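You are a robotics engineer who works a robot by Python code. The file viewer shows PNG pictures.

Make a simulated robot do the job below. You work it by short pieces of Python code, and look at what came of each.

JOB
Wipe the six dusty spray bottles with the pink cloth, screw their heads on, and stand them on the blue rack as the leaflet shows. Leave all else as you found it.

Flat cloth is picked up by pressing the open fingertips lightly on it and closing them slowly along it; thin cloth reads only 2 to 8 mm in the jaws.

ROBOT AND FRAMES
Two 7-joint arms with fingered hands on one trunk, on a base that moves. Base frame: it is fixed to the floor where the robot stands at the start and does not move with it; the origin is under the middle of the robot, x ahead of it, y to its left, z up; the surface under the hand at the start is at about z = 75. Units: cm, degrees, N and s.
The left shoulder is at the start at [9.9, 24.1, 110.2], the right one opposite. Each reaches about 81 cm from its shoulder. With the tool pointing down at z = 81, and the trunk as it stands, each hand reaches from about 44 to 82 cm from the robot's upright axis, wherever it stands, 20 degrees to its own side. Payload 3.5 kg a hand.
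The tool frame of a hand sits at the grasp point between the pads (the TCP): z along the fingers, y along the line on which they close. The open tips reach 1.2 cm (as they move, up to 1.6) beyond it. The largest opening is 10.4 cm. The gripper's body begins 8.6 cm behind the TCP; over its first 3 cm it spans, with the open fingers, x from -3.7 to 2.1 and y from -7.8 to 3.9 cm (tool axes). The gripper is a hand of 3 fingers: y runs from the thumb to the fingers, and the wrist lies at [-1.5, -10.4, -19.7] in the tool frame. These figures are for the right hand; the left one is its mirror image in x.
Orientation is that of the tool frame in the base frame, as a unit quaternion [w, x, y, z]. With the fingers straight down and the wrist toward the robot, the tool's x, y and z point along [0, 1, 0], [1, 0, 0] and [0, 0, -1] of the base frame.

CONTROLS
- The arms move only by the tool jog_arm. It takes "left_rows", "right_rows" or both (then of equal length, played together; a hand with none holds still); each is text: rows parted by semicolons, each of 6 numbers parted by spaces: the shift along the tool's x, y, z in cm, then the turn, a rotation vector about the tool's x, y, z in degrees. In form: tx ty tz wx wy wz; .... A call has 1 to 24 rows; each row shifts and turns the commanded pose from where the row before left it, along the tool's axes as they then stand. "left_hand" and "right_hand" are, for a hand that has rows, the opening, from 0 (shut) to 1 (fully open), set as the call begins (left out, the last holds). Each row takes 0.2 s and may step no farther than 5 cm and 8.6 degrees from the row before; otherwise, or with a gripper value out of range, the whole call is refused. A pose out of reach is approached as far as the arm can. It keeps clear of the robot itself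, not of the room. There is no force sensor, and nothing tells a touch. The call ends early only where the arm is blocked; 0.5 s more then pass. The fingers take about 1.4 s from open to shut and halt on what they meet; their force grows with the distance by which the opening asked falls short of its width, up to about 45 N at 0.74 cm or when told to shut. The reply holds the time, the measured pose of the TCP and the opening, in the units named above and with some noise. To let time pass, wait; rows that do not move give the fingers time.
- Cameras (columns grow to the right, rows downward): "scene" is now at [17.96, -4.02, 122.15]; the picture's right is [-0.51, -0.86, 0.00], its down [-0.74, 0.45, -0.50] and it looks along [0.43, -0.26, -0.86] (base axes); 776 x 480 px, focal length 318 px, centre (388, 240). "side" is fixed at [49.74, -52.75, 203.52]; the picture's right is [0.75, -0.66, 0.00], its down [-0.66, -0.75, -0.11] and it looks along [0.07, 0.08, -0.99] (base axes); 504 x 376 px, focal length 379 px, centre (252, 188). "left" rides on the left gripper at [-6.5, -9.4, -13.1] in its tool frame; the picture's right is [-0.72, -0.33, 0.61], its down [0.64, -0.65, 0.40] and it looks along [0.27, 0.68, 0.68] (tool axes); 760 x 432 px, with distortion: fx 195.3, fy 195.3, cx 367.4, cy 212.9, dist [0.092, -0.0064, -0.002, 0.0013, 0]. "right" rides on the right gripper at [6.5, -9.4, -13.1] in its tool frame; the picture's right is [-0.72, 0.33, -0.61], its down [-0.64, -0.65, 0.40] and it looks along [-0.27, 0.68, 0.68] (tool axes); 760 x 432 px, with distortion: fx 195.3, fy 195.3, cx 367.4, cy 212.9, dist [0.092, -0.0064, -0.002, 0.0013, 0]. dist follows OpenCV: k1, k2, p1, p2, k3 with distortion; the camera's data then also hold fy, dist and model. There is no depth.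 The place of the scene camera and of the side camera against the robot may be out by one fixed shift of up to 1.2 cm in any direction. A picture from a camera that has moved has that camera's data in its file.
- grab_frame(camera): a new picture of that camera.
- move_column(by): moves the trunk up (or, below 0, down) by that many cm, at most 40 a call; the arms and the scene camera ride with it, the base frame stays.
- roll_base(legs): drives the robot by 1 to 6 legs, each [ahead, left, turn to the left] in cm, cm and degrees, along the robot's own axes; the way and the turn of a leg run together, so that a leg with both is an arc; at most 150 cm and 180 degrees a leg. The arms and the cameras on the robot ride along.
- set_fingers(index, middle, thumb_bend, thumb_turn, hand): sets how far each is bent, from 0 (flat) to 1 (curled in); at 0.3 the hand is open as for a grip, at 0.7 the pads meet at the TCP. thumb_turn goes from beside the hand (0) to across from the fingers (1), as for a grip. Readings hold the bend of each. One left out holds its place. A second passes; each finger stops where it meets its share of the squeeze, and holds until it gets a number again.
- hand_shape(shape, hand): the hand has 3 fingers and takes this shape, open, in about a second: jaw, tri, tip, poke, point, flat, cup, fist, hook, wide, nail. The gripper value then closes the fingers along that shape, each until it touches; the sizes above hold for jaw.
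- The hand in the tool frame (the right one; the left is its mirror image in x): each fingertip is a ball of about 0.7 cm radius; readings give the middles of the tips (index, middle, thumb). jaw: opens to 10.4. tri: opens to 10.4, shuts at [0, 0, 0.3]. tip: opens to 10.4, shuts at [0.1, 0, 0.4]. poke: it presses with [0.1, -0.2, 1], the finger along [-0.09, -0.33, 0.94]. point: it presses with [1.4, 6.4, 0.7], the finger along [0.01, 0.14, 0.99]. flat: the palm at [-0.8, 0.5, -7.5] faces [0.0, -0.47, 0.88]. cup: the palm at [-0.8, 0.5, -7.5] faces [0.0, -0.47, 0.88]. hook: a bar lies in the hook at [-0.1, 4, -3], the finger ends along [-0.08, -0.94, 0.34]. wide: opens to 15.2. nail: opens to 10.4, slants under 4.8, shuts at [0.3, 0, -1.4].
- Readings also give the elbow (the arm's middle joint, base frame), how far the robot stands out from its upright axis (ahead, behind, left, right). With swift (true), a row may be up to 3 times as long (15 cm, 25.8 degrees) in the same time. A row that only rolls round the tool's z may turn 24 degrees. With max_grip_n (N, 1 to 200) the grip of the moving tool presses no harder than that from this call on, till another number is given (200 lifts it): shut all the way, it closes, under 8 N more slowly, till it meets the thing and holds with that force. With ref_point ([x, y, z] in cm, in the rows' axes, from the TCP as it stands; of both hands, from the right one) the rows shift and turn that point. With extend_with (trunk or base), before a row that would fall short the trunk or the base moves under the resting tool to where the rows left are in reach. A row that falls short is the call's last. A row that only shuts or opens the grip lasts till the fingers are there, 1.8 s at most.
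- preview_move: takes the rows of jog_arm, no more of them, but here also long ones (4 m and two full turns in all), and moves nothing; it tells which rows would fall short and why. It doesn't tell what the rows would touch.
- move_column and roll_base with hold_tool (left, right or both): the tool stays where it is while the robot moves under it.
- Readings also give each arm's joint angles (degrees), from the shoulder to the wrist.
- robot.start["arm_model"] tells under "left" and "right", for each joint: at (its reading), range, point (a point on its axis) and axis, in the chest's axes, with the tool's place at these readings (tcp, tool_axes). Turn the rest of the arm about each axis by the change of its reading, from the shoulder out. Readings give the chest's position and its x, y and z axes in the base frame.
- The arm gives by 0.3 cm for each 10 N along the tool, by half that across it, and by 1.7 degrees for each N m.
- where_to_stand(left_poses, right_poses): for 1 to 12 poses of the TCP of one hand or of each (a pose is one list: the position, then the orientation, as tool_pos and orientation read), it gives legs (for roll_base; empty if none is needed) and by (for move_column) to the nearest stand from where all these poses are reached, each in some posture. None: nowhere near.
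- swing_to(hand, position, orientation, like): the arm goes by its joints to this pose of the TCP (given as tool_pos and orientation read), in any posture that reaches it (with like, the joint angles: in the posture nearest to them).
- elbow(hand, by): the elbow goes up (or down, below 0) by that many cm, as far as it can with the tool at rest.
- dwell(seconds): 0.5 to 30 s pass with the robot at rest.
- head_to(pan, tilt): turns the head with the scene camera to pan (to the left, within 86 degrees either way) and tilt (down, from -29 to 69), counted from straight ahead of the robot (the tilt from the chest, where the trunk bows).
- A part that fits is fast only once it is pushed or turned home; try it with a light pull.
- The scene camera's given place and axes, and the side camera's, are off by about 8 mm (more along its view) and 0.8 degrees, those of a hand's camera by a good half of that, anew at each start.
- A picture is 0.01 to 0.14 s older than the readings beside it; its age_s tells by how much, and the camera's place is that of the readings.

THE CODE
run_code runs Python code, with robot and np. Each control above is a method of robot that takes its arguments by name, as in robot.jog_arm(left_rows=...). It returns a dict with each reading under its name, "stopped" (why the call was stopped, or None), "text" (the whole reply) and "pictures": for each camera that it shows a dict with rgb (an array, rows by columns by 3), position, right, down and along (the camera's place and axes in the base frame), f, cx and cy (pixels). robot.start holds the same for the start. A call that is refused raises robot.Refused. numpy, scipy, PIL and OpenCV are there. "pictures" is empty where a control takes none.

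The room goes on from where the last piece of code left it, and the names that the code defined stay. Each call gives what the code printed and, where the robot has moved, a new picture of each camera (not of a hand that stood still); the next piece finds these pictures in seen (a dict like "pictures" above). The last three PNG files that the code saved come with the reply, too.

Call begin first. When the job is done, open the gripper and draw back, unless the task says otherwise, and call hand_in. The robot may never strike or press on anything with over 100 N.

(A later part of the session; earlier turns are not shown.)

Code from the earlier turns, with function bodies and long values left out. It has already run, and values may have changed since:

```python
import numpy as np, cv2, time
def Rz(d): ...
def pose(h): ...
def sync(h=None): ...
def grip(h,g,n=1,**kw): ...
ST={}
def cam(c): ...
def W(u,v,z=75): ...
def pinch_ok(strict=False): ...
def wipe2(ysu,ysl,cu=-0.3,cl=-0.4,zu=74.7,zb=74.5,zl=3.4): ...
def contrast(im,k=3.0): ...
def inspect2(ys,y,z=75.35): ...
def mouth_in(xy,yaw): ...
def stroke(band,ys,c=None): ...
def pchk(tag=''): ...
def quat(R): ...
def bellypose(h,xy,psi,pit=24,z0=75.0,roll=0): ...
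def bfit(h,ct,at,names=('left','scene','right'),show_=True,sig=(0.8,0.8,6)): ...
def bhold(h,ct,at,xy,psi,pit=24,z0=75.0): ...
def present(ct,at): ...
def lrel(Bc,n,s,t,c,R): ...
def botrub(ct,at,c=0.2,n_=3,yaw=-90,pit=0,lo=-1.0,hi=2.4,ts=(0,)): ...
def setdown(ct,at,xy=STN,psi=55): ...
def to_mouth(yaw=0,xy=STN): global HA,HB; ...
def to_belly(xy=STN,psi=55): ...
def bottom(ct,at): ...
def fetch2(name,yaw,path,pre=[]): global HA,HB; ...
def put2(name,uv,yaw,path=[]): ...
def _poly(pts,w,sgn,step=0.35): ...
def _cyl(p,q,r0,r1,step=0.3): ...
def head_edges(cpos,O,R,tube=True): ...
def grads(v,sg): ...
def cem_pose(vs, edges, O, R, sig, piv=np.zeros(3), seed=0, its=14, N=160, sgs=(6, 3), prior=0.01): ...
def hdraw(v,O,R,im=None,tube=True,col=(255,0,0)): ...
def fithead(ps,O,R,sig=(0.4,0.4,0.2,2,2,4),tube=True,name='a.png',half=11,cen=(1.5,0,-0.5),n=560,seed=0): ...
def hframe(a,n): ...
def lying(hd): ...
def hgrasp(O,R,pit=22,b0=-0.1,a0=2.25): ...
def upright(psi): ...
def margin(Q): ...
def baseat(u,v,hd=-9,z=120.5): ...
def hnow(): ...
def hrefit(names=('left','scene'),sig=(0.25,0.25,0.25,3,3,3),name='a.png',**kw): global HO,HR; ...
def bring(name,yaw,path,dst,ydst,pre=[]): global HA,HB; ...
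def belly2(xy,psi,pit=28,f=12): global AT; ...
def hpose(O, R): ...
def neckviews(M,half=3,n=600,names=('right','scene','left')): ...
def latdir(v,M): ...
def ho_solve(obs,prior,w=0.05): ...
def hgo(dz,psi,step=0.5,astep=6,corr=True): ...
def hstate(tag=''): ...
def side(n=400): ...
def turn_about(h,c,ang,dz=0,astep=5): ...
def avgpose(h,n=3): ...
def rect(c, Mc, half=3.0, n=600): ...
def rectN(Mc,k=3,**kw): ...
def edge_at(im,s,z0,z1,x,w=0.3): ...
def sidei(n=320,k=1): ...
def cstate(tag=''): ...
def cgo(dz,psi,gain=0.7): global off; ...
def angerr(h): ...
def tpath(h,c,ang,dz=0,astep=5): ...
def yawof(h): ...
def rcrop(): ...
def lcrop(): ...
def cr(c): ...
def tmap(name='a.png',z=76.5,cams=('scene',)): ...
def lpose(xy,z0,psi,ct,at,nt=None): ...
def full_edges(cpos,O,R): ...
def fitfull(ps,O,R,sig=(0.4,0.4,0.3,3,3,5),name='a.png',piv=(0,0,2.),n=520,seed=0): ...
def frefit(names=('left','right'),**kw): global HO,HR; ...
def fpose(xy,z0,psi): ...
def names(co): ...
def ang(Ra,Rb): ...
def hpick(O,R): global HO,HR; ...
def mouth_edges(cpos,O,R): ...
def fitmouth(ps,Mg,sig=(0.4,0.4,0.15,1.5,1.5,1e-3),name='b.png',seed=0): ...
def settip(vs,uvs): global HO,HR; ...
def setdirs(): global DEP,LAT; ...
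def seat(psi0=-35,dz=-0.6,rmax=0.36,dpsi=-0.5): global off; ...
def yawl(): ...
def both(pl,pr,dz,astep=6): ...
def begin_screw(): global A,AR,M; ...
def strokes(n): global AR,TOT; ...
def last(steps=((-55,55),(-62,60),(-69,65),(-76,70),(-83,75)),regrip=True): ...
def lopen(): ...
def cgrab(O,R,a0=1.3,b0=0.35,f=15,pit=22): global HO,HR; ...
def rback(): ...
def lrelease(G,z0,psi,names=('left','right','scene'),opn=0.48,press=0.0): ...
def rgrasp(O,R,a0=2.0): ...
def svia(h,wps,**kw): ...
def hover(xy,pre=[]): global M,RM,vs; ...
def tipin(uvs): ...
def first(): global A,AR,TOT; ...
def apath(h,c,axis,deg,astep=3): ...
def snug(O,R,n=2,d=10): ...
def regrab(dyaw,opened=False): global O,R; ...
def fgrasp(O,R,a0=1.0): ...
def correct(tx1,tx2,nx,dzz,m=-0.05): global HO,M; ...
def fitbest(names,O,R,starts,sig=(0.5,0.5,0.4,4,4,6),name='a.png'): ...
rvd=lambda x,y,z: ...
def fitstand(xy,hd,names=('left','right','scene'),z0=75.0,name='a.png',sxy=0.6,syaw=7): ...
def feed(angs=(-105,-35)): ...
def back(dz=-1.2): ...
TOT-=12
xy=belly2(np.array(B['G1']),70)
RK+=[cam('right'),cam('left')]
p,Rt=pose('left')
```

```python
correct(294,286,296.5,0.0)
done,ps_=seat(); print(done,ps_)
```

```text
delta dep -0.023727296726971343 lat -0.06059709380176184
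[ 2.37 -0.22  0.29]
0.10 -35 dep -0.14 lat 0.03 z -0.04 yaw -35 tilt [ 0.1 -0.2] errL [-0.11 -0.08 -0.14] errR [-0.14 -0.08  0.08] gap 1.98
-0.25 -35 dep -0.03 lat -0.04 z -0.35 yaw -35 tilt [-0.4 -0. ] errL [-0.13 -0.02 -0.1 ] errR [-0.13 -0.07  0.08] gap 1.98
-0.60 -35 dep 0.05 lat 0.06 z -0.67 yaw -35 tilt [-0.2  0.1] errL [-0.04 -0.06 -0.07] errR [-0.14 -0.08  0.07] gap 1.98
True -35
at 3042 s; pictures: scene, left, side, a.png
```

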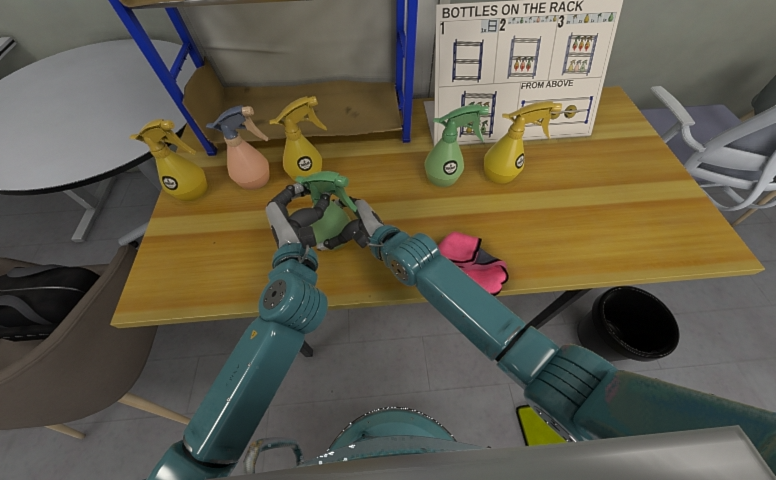

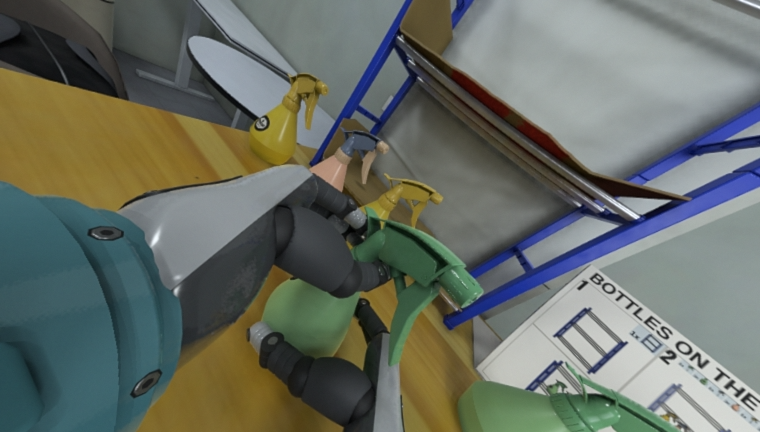

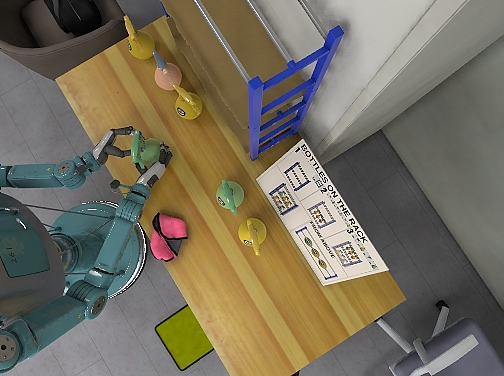

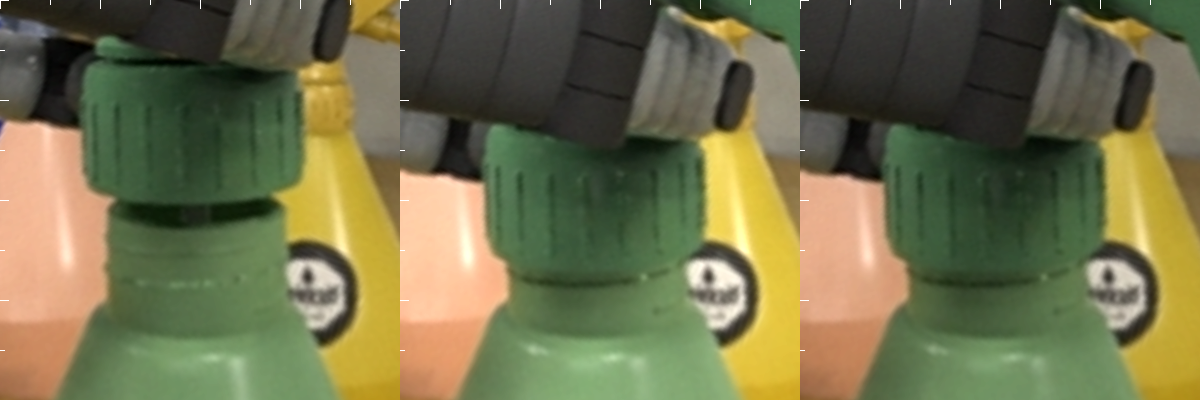

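```python
first()
```

```text
-0.90 -35 dep -0.10 lat -0.03 z -1.04 yaw -35 tilt [-0.4  0.1] errL [-0.22 -0.04 -0.14] errR [-0.15 -0.12  0.04] gap 2.13
-1.30 -35 dep -0.15 lat 0.00 z -1.02 yaw -35 tilt [-0.5  0.3] errL [-0.29 -0.08  0.28] errR [-0.16 -0.13  0.02] gap 2.16
A [ 40.7  -11.02  88.19] AR [ 40.7  -11.14  79.31]
 dep 0.10 lat 0.07 z -1.06 yaw 245 tilt [-0.   0.3] errL [-0.06 -0.06  0.24] errR [-0.13 -0.13 -0.04] gap 1.9
 dep 0.01 lat -0.15 z -0.69 yaw 245 tilt [ 0.3 -0.1] errL [-0.21  0.09 -0.2 ] errR [-0.1  -0.04  0.21] gap 1.88
 dep -0.01 lat 0.03 z -0.98 yaw 245 tilt [0.1 0.4] errL [-0.17 -0.06  0.27] errR [-0.1  -0.16 -0.04] gap 1.88
110.0
at 3048 s; pictures: scene, right, left, side, a.png
```

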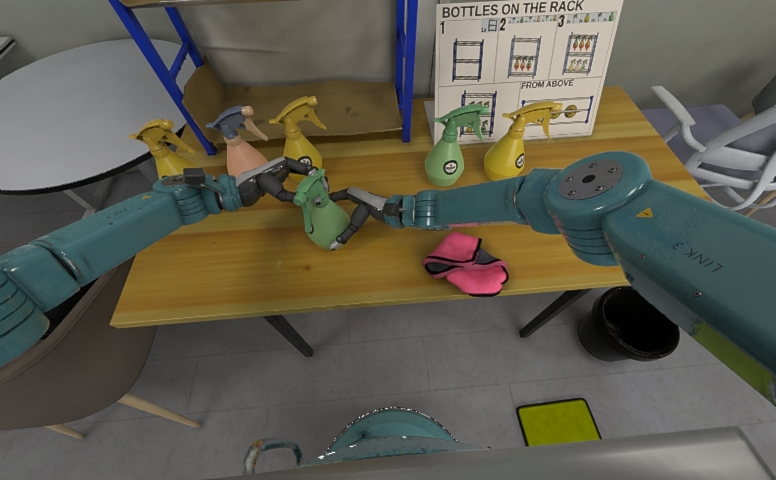

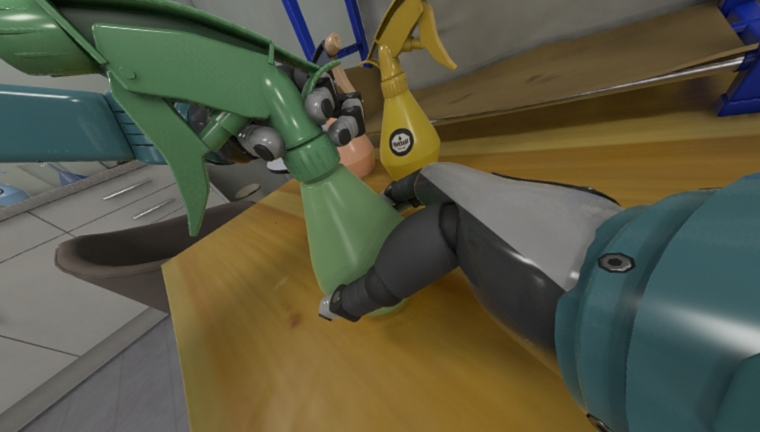

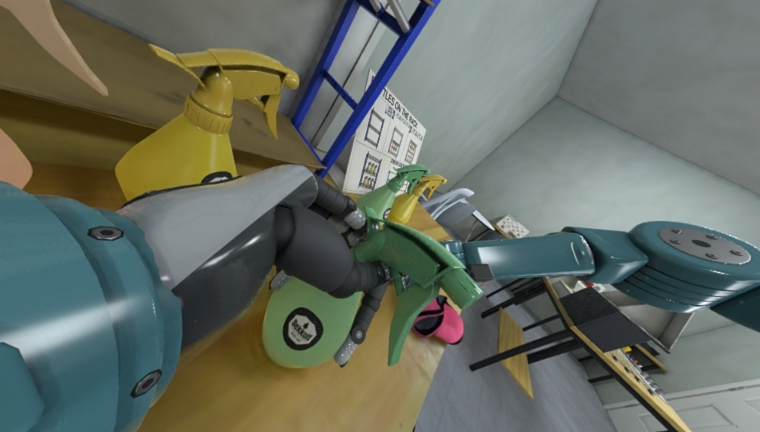

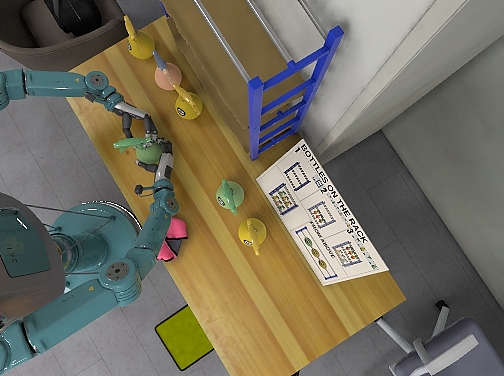

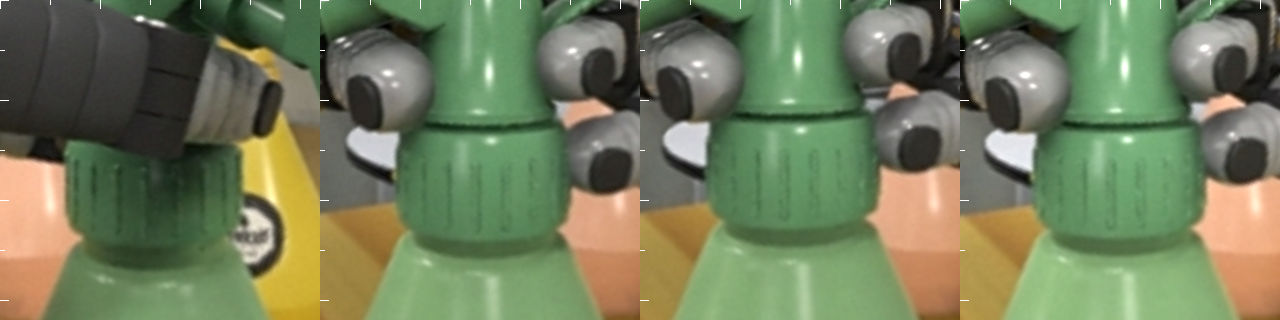

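```python
strokes(4); print(TOT)
```

```text
regrip 8.29
215 dep -0.15 lat 0.15 z -1.13 yaw 245 tilt [0.1 0.4] errL [-0.25 -0.17  0.19] errR [-0.22  0.05 -0.13] gap 1.88
[-0.42  0.08  0.13] [0.21 0.32 0.21] 8.07
regrip 8.97
320 dep -0.19 lat -0.03 z -1.34 yaw 245 tilt [-0.3  0.4] errL [-0.37 -0.01  0.04] errR [-0.22 -0.04 -0.01] gap 1.92
[-0.39 -0.27 -0.04] [ 0.22  0.12 -0.09] 8.71
regrip 8.76
425 dep -0.29 lat 0.09 z -1.41 yaw 245 tilt [0.  0.2] errL [-0.41 -0.17  0.04] errR [-0.27  0.05  0.05] gap 1.93
[-0.19  0.03 -0.01] [0.23 0.04 0.05] 8.6
regrip 8.67
530 dep -0.34 lat 0.03 z -1.38 yaw 245 tilt [-0.3  0.4] errL [-0.49 -0.13  0.13] errR [-0.12 -0.15 -0.05] gap 1.98
[-0.36 -0.33 -0.09] [0.16 0.02 0.23] 8.47
530.0
at 3090 s; pictures: scene, left, side, a.png
```

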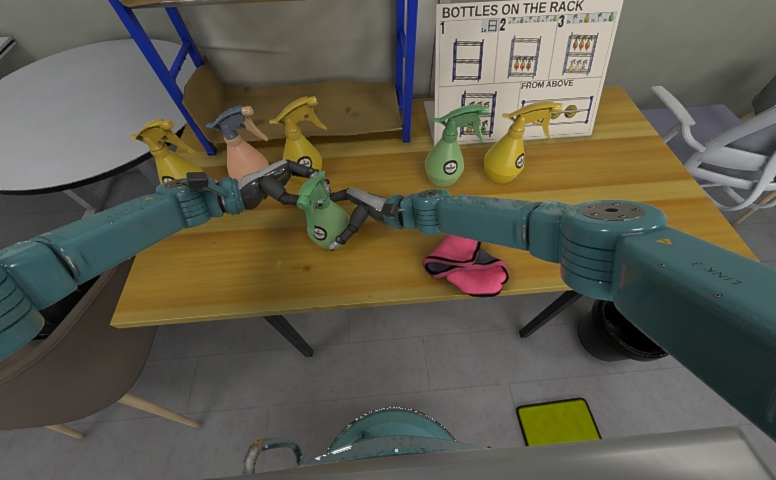

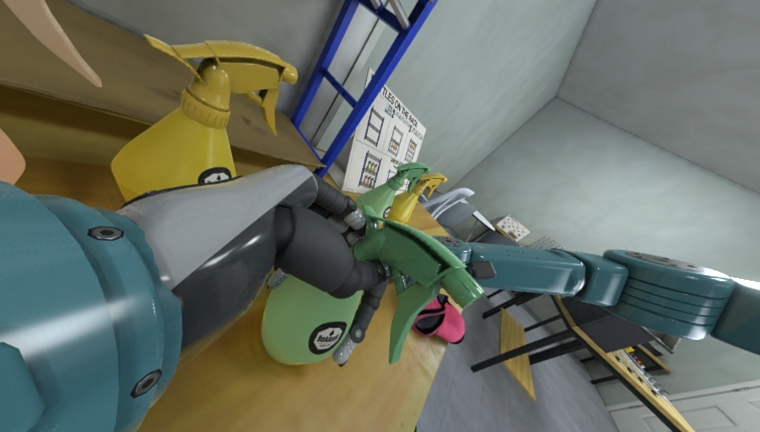

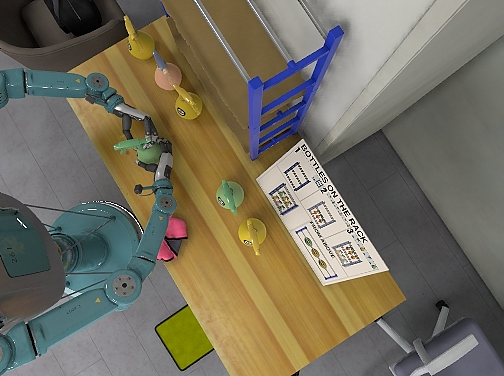

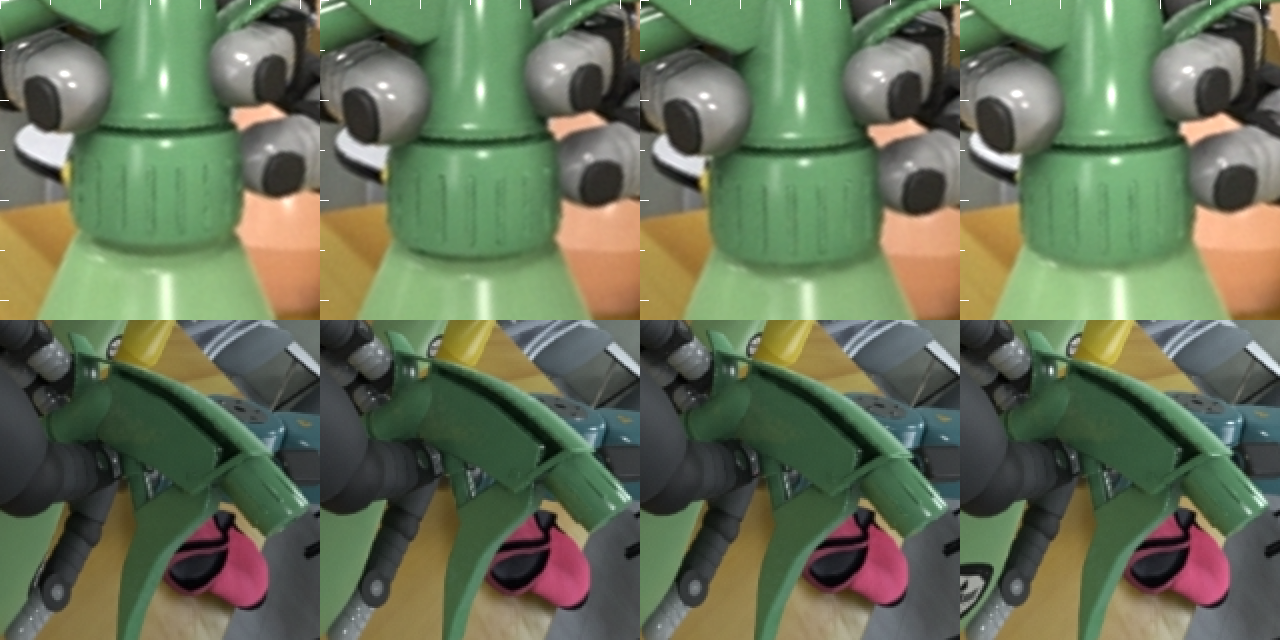

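```python
back(-1.4); grip('left',0.0,max_grip_n=24)
last(((-56,57),(-62,62),(-69,67),(-76,72),(-83,77),(-89,82)),False)
```

```text
regrip 8.57
 dep -0.10 lat -0.16 z -1.42 yaw -56 tilt [-0.1  0.1] errL [-0.33  0.13  0.08] errR [-0.21  0.04  0.06] gap 1.74
[-0.13 -0.05 -0.02] [-0.19 -0.34 -0.04] 8.51
 dep -0.31 lat -0.08 z -1.39 yaw -62 tilt [-0.6 -0. ] errL [-0.51 -0.03  0.11] errR [-0.23  0.02  0.06] gap 1.63
[ 0.03 -0.57  0.14] [ 0.1  -0.16 -0.06] 8.51
 dep -0.22 lat -0.02 z -1.51 yaw -69 tilt [-0.4  0. ] errL [-0.39 -0.05 -0.01] errR [-0.21 -0.03  0.05] gap 1.65
[-0.04 -0.38  0.34] [-0.12 -0.17 -0.45] 8.51
 dep -0.16 lat 0.00 z -1.29 yaw -75 tilt [-0.3  0.1] errL [-0.34 -0.05  0.21] errR [-0.22  0.2   0.06] gap 1.66
[-0.1  -0.34  0.51] [-0.06 -0.29 -0.31] 8.5
 dep -0.19 lat 0.23 z -1.34 yaw -82 tilt [-0.3  0.6] errL [-0.27 -0.25  0.16] errR [-0.18  0.14  0.05] gap 1.56
[-0.57 -0.29  0.74] [-0.01 -0.21 -0.68] 8.49
 dep -0.23 lat 0.09 z -1.36 yaw -88 tilt [-0.1  0.4] errL [-0.35 -0.14  0.14] errR [-0.03  0.08  0.04] gap 1.55
[-0.39 -0.06  0.88] [ 0.24 -0.26 -0.57] 8.46
at 3102 s; pictures: scene, right, left, side, b.png, a.png
```

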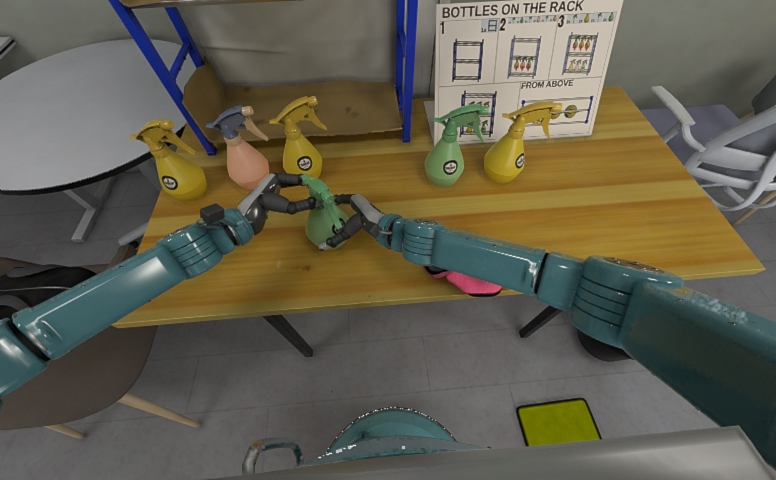

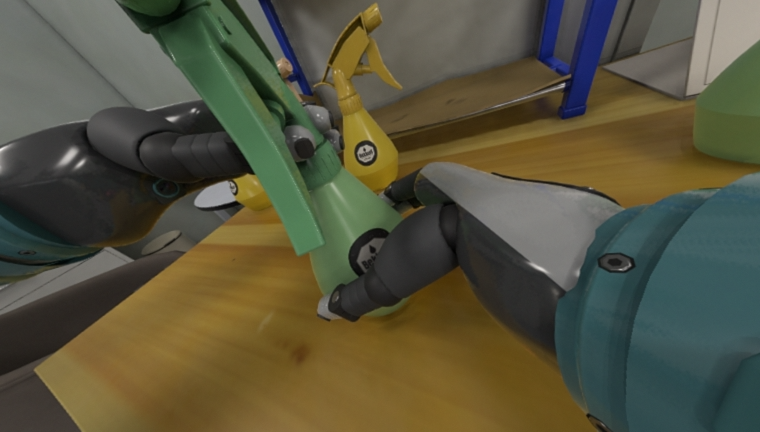

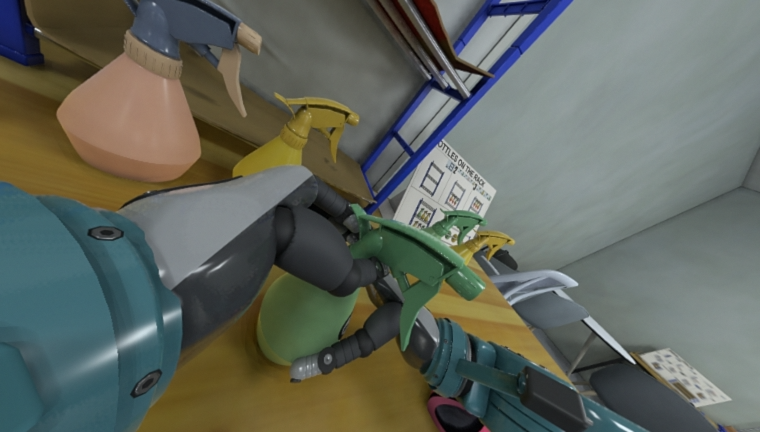

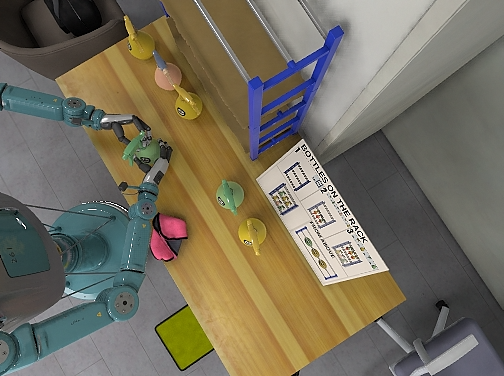

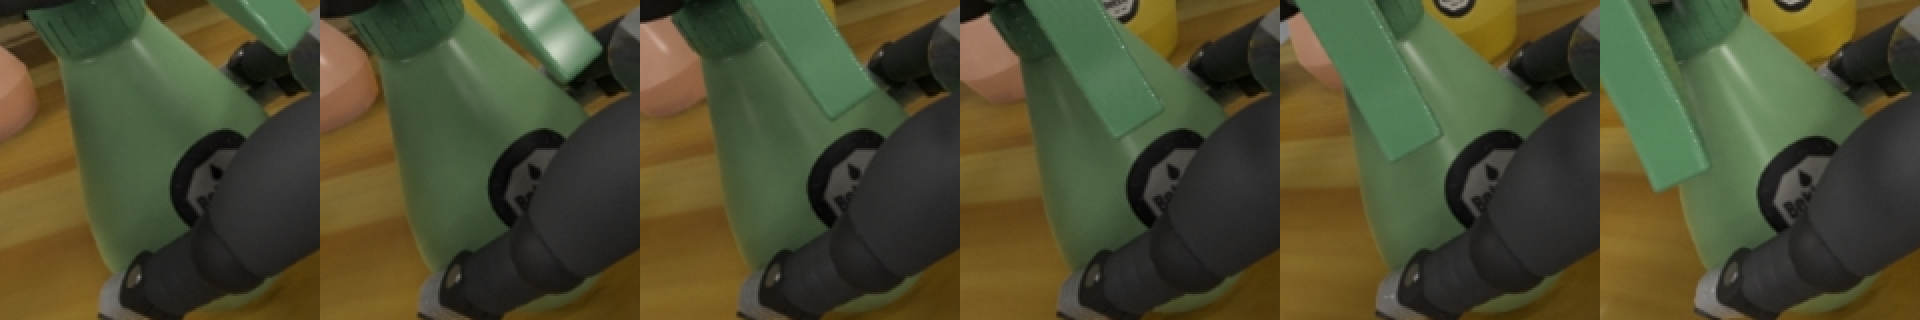

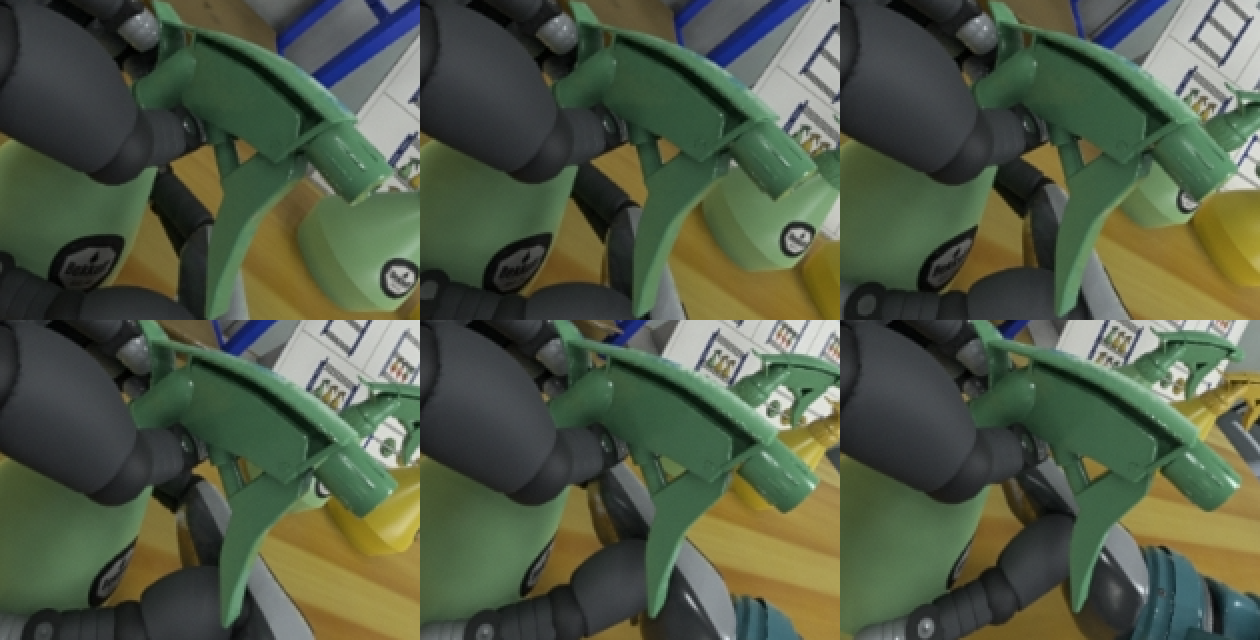

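```python
last(((-89,82),(-93,87),(-97,92),(-101,97)),False)
```

```text
dep -0.23 lat 0.10 z -1.37 yaw -88 tilt [-0.   0.3] errL [-0.34 -0.15  0.13] errR [-0.04  0.08  0.03] gap 1.55
[-0.33 -0.01  0.94] [ 0.14 -0.14 -0.6 ] 8.46
 dep -0.38 lat 0.18 z -1.33 yaw 268 tilt [0.2 0.5] errL [-0.45 -0.27  0.17] errR [0.18 0.3  0.09] gap 1.52
[-0.53  0.16  0.92] [ 0.34 -0.01 -0.78] 8.46
 dep -0.36 lat 0.05 z -1.25 yaw 264 tilt [0.1 0.7] errL [-0.48 -0.14  0.25] errR [0.22 0.28 0.14] gap 1.46
[-0.68  0.1   0.58] [ 0.45  0.12 -1.08] 8.56
 dep -0.60 lat 0.27 z -1.50 yaw 259 tilt [0.5 0.7] errL [-0.61 -0.44  0.  ] errR [-0.01  0.21  0.12] gap 1.46
[-0.68  0.54  0.32] [-0.02  0.34 -0.17] 8.63
at 3104 s; pictures: scene, right, left, side, b.png, a.png
```

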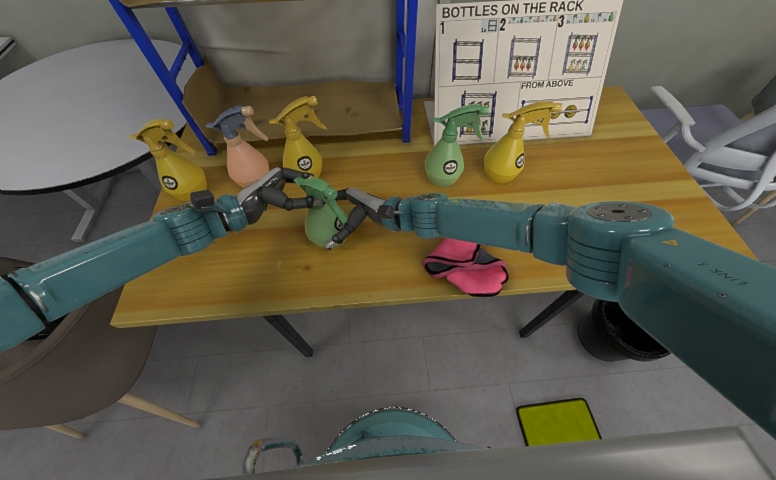

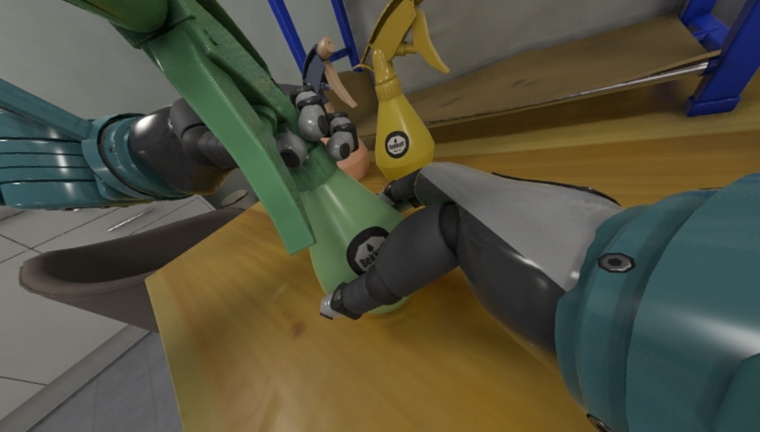

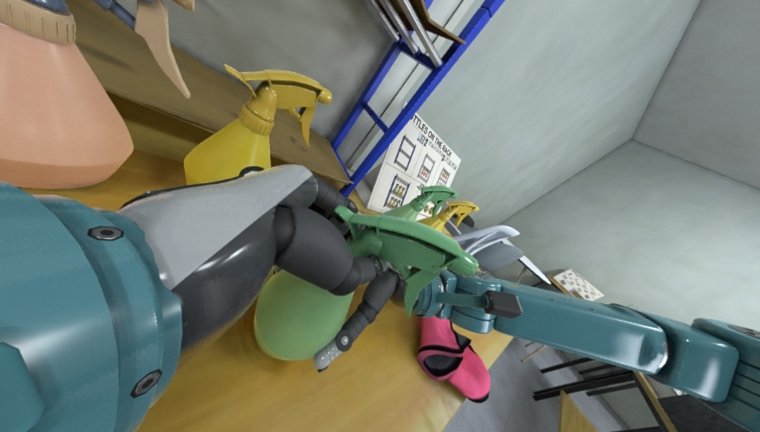

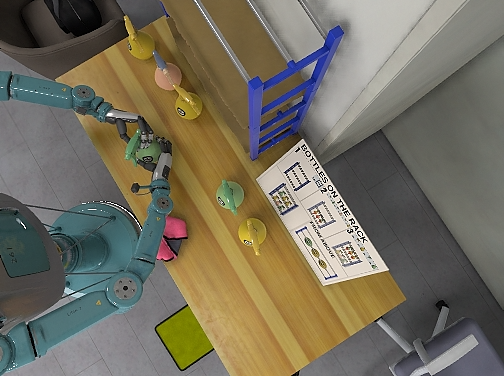

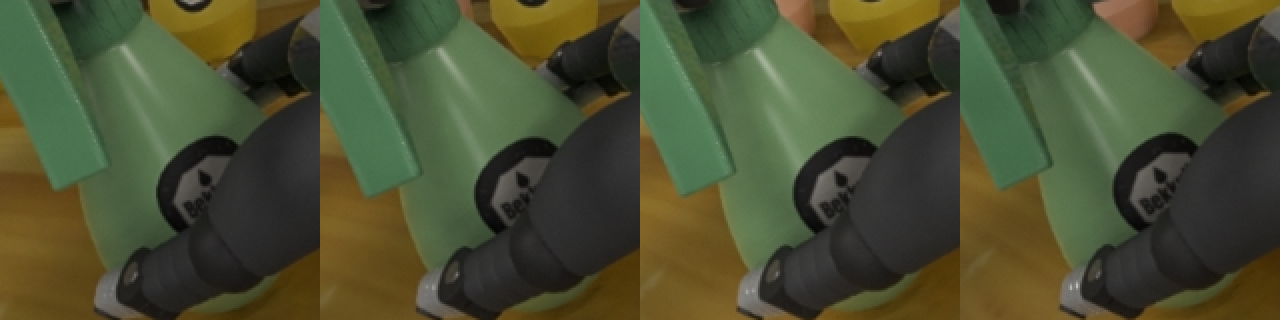

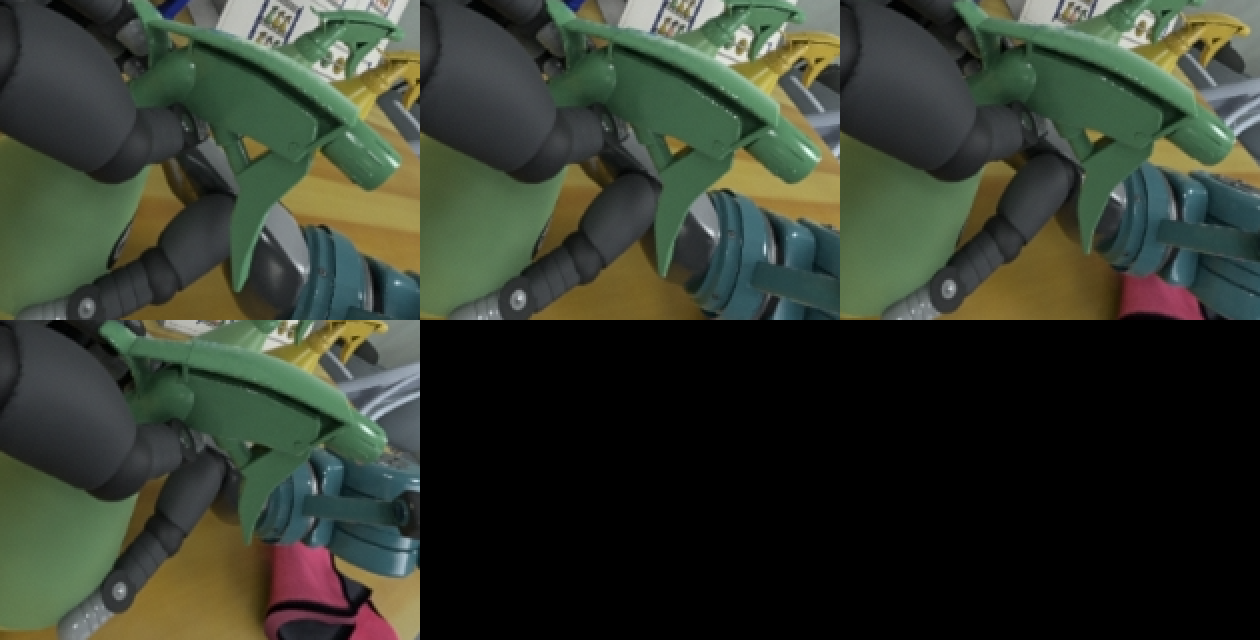

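```python
O,R=hnow(); R=R@Rz(40)
lopen()
hd=np.degrees(np.arctan2(R[1,0],R[0,0]))
O,R=fitstand(O[:2],hd,syaw=10,name='b.png')
p,Rt=pose('left'); print(np.round([R.T@(p+Rt@np.array(t)-O) for t in ST['left_fingertips']],1))
```

```text
base [ 40.33 -10.99  74.96] [40.82 15.23] tilt [-0.3  0. ] nozzle hd -143 score 0.486
base [ 40.39 -11.06  74.92] [40.88 15.3 ] tilt [-0.4  0.1] nozzle hd -143 score 0.507
[[-1.4  3.1  1.7]
 [-1.6  2.8  0.1]
 [ 2.  -1.9  1.6]]
at 3107 s; pictures: scene, left, side, b.png
```

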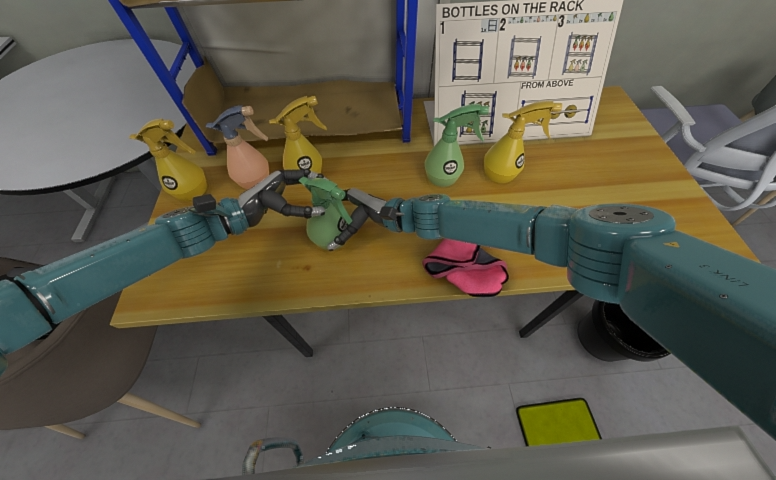

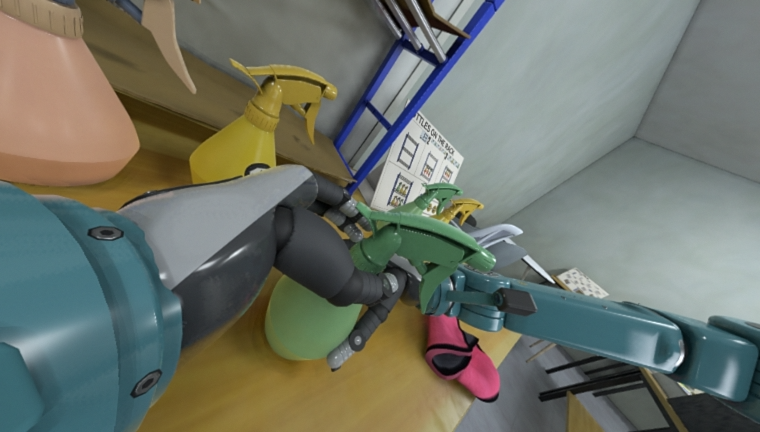

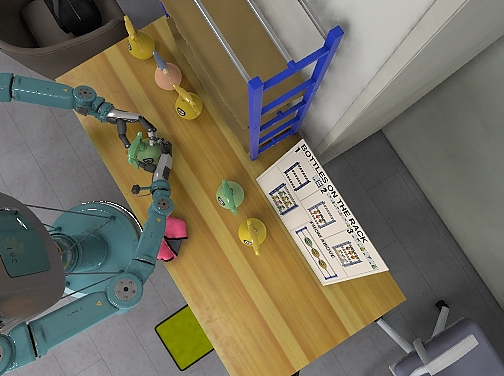

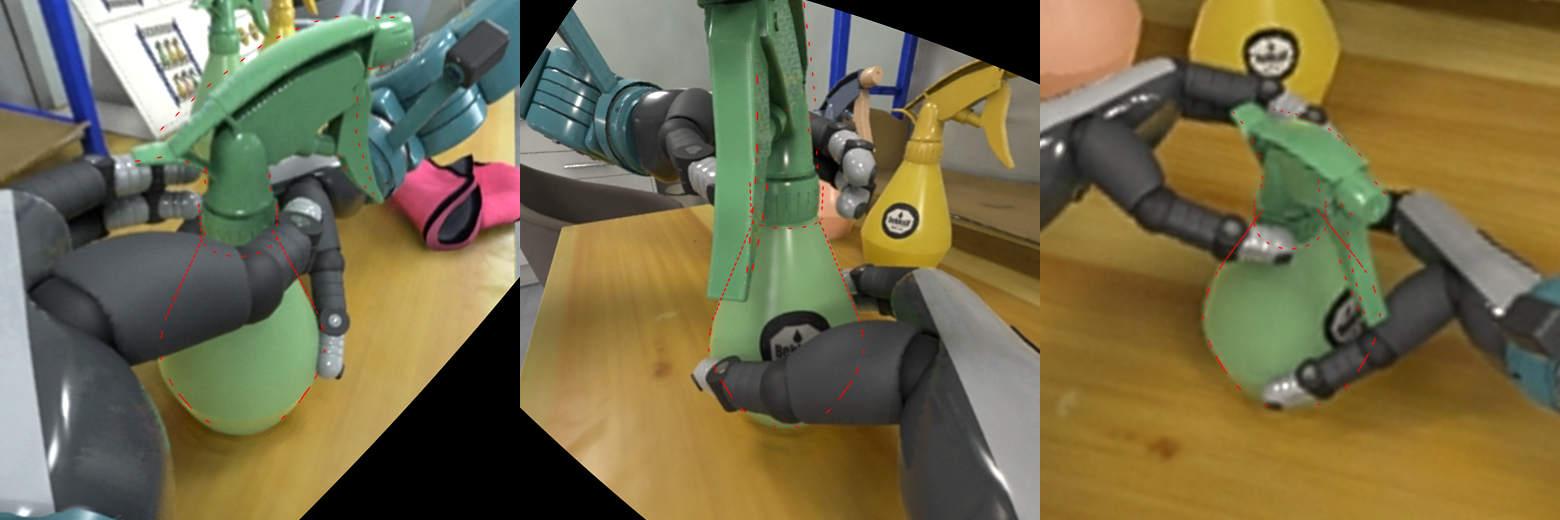

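```python
sync('left'); cgrab(O,R,a0=1.3,b0=0.2,f=25,pit=22)
snug(O,R,3)
```

```text
collar grip 2.34 [[-0.55, 1.7, 0.41], [1.09, 2.01, 0.43], [-0.15, -2.0, 0.23]]
[ 0.05 -0.11  0.46] [ 0.3  -0.21 -0.32] 2.23 8.43
[ 0.09 -0.28  0.61] [ 0.44 -0.2  -0.33] 2.15 8.24
[-0.26 -0.29  0.28] [ 0.37 -0.13 -0.29] 2.1 8.21
at 3117 s; pictures: scene, right, left, side, a.png
```

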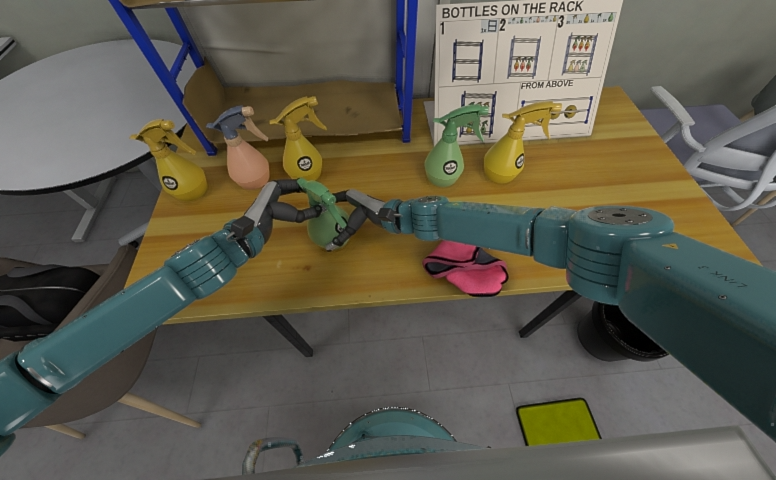

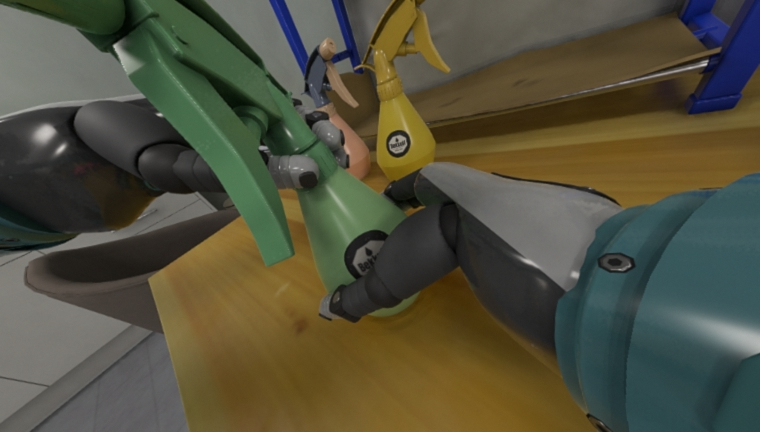

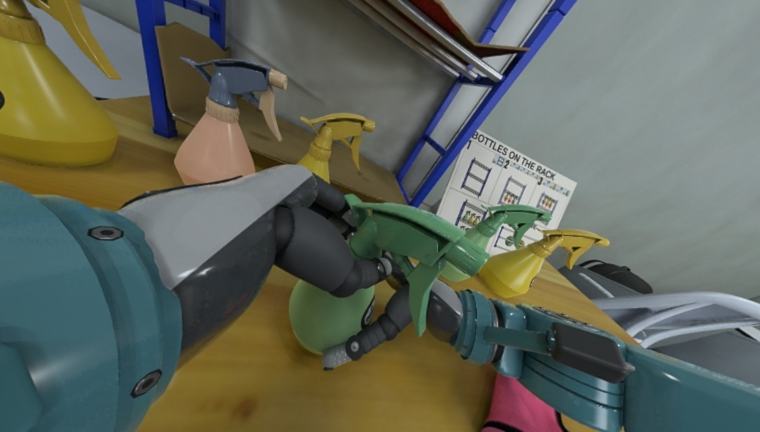

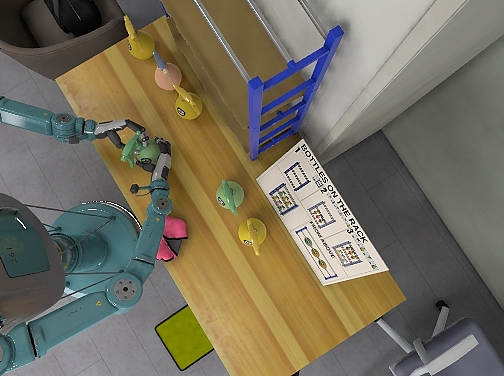

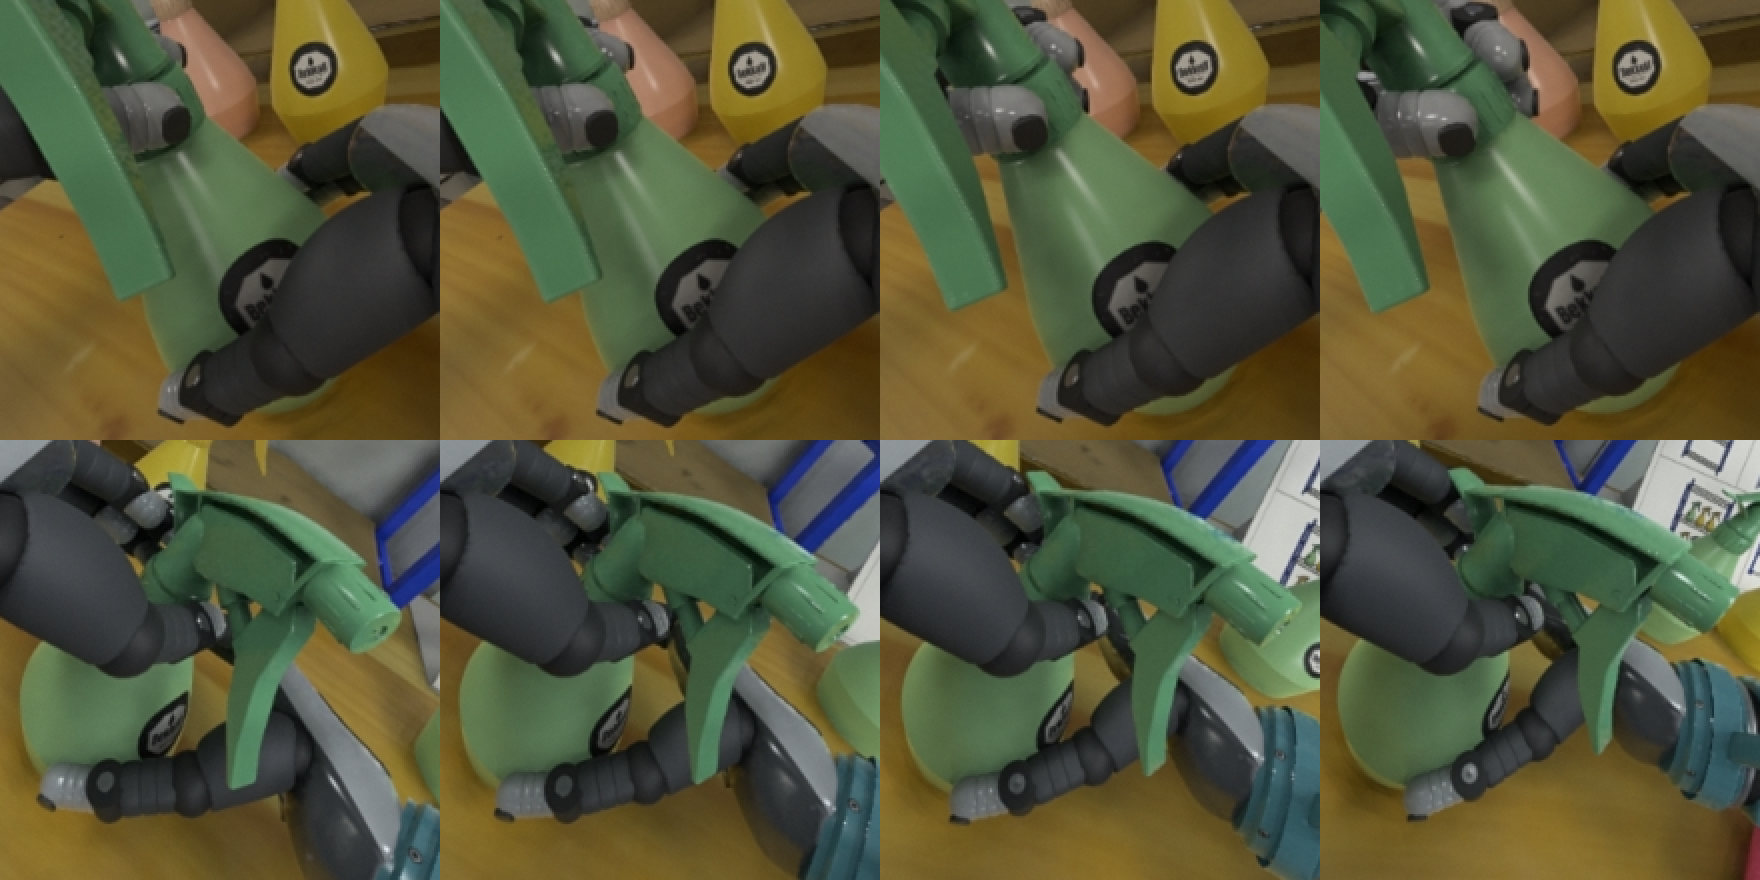

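```python
grip('left',0.30); grip('left',0.44)
grip('right',0.0,max_grip_n=20)
O,R=fitstand(O[:2],-155,syaw=7,name='b.png')
sync('left'); cgrab(O,R@Rz(8),a0=1.3,b0=0.2,f=28,pit=22)
snug(O,R,3,d=8)
```

```text
base [ 40.48 -11.47  75.01] [41.27 15.46] tilt [-0.4  0.2] nozzle hd -153 score 0.477
base [ 40.56 -11.45  75.02] [41.24 15.53] tilt [-0.8  0.4] nozzle hd -152 score 0.488
collar grip 2.34 [[-0.69, 1.36, 0.42], [1.12, 1.84, 0.39], [0.09, -2.15, 0.33]]
[-0.06  0.4   0.46] [ 0.49 -0.27  0.1 ] 2.04 7.99
[-0.02  0.02  0.3 ] [ 0.39 -0.44 -0.09] 1.88 7.98
[-0.23  0.36  0.63] [ 0.36 -0.08 -0.06] 1.85 7.95
at 3127 s; pictures: scene, left, side, b.png, a.png
```

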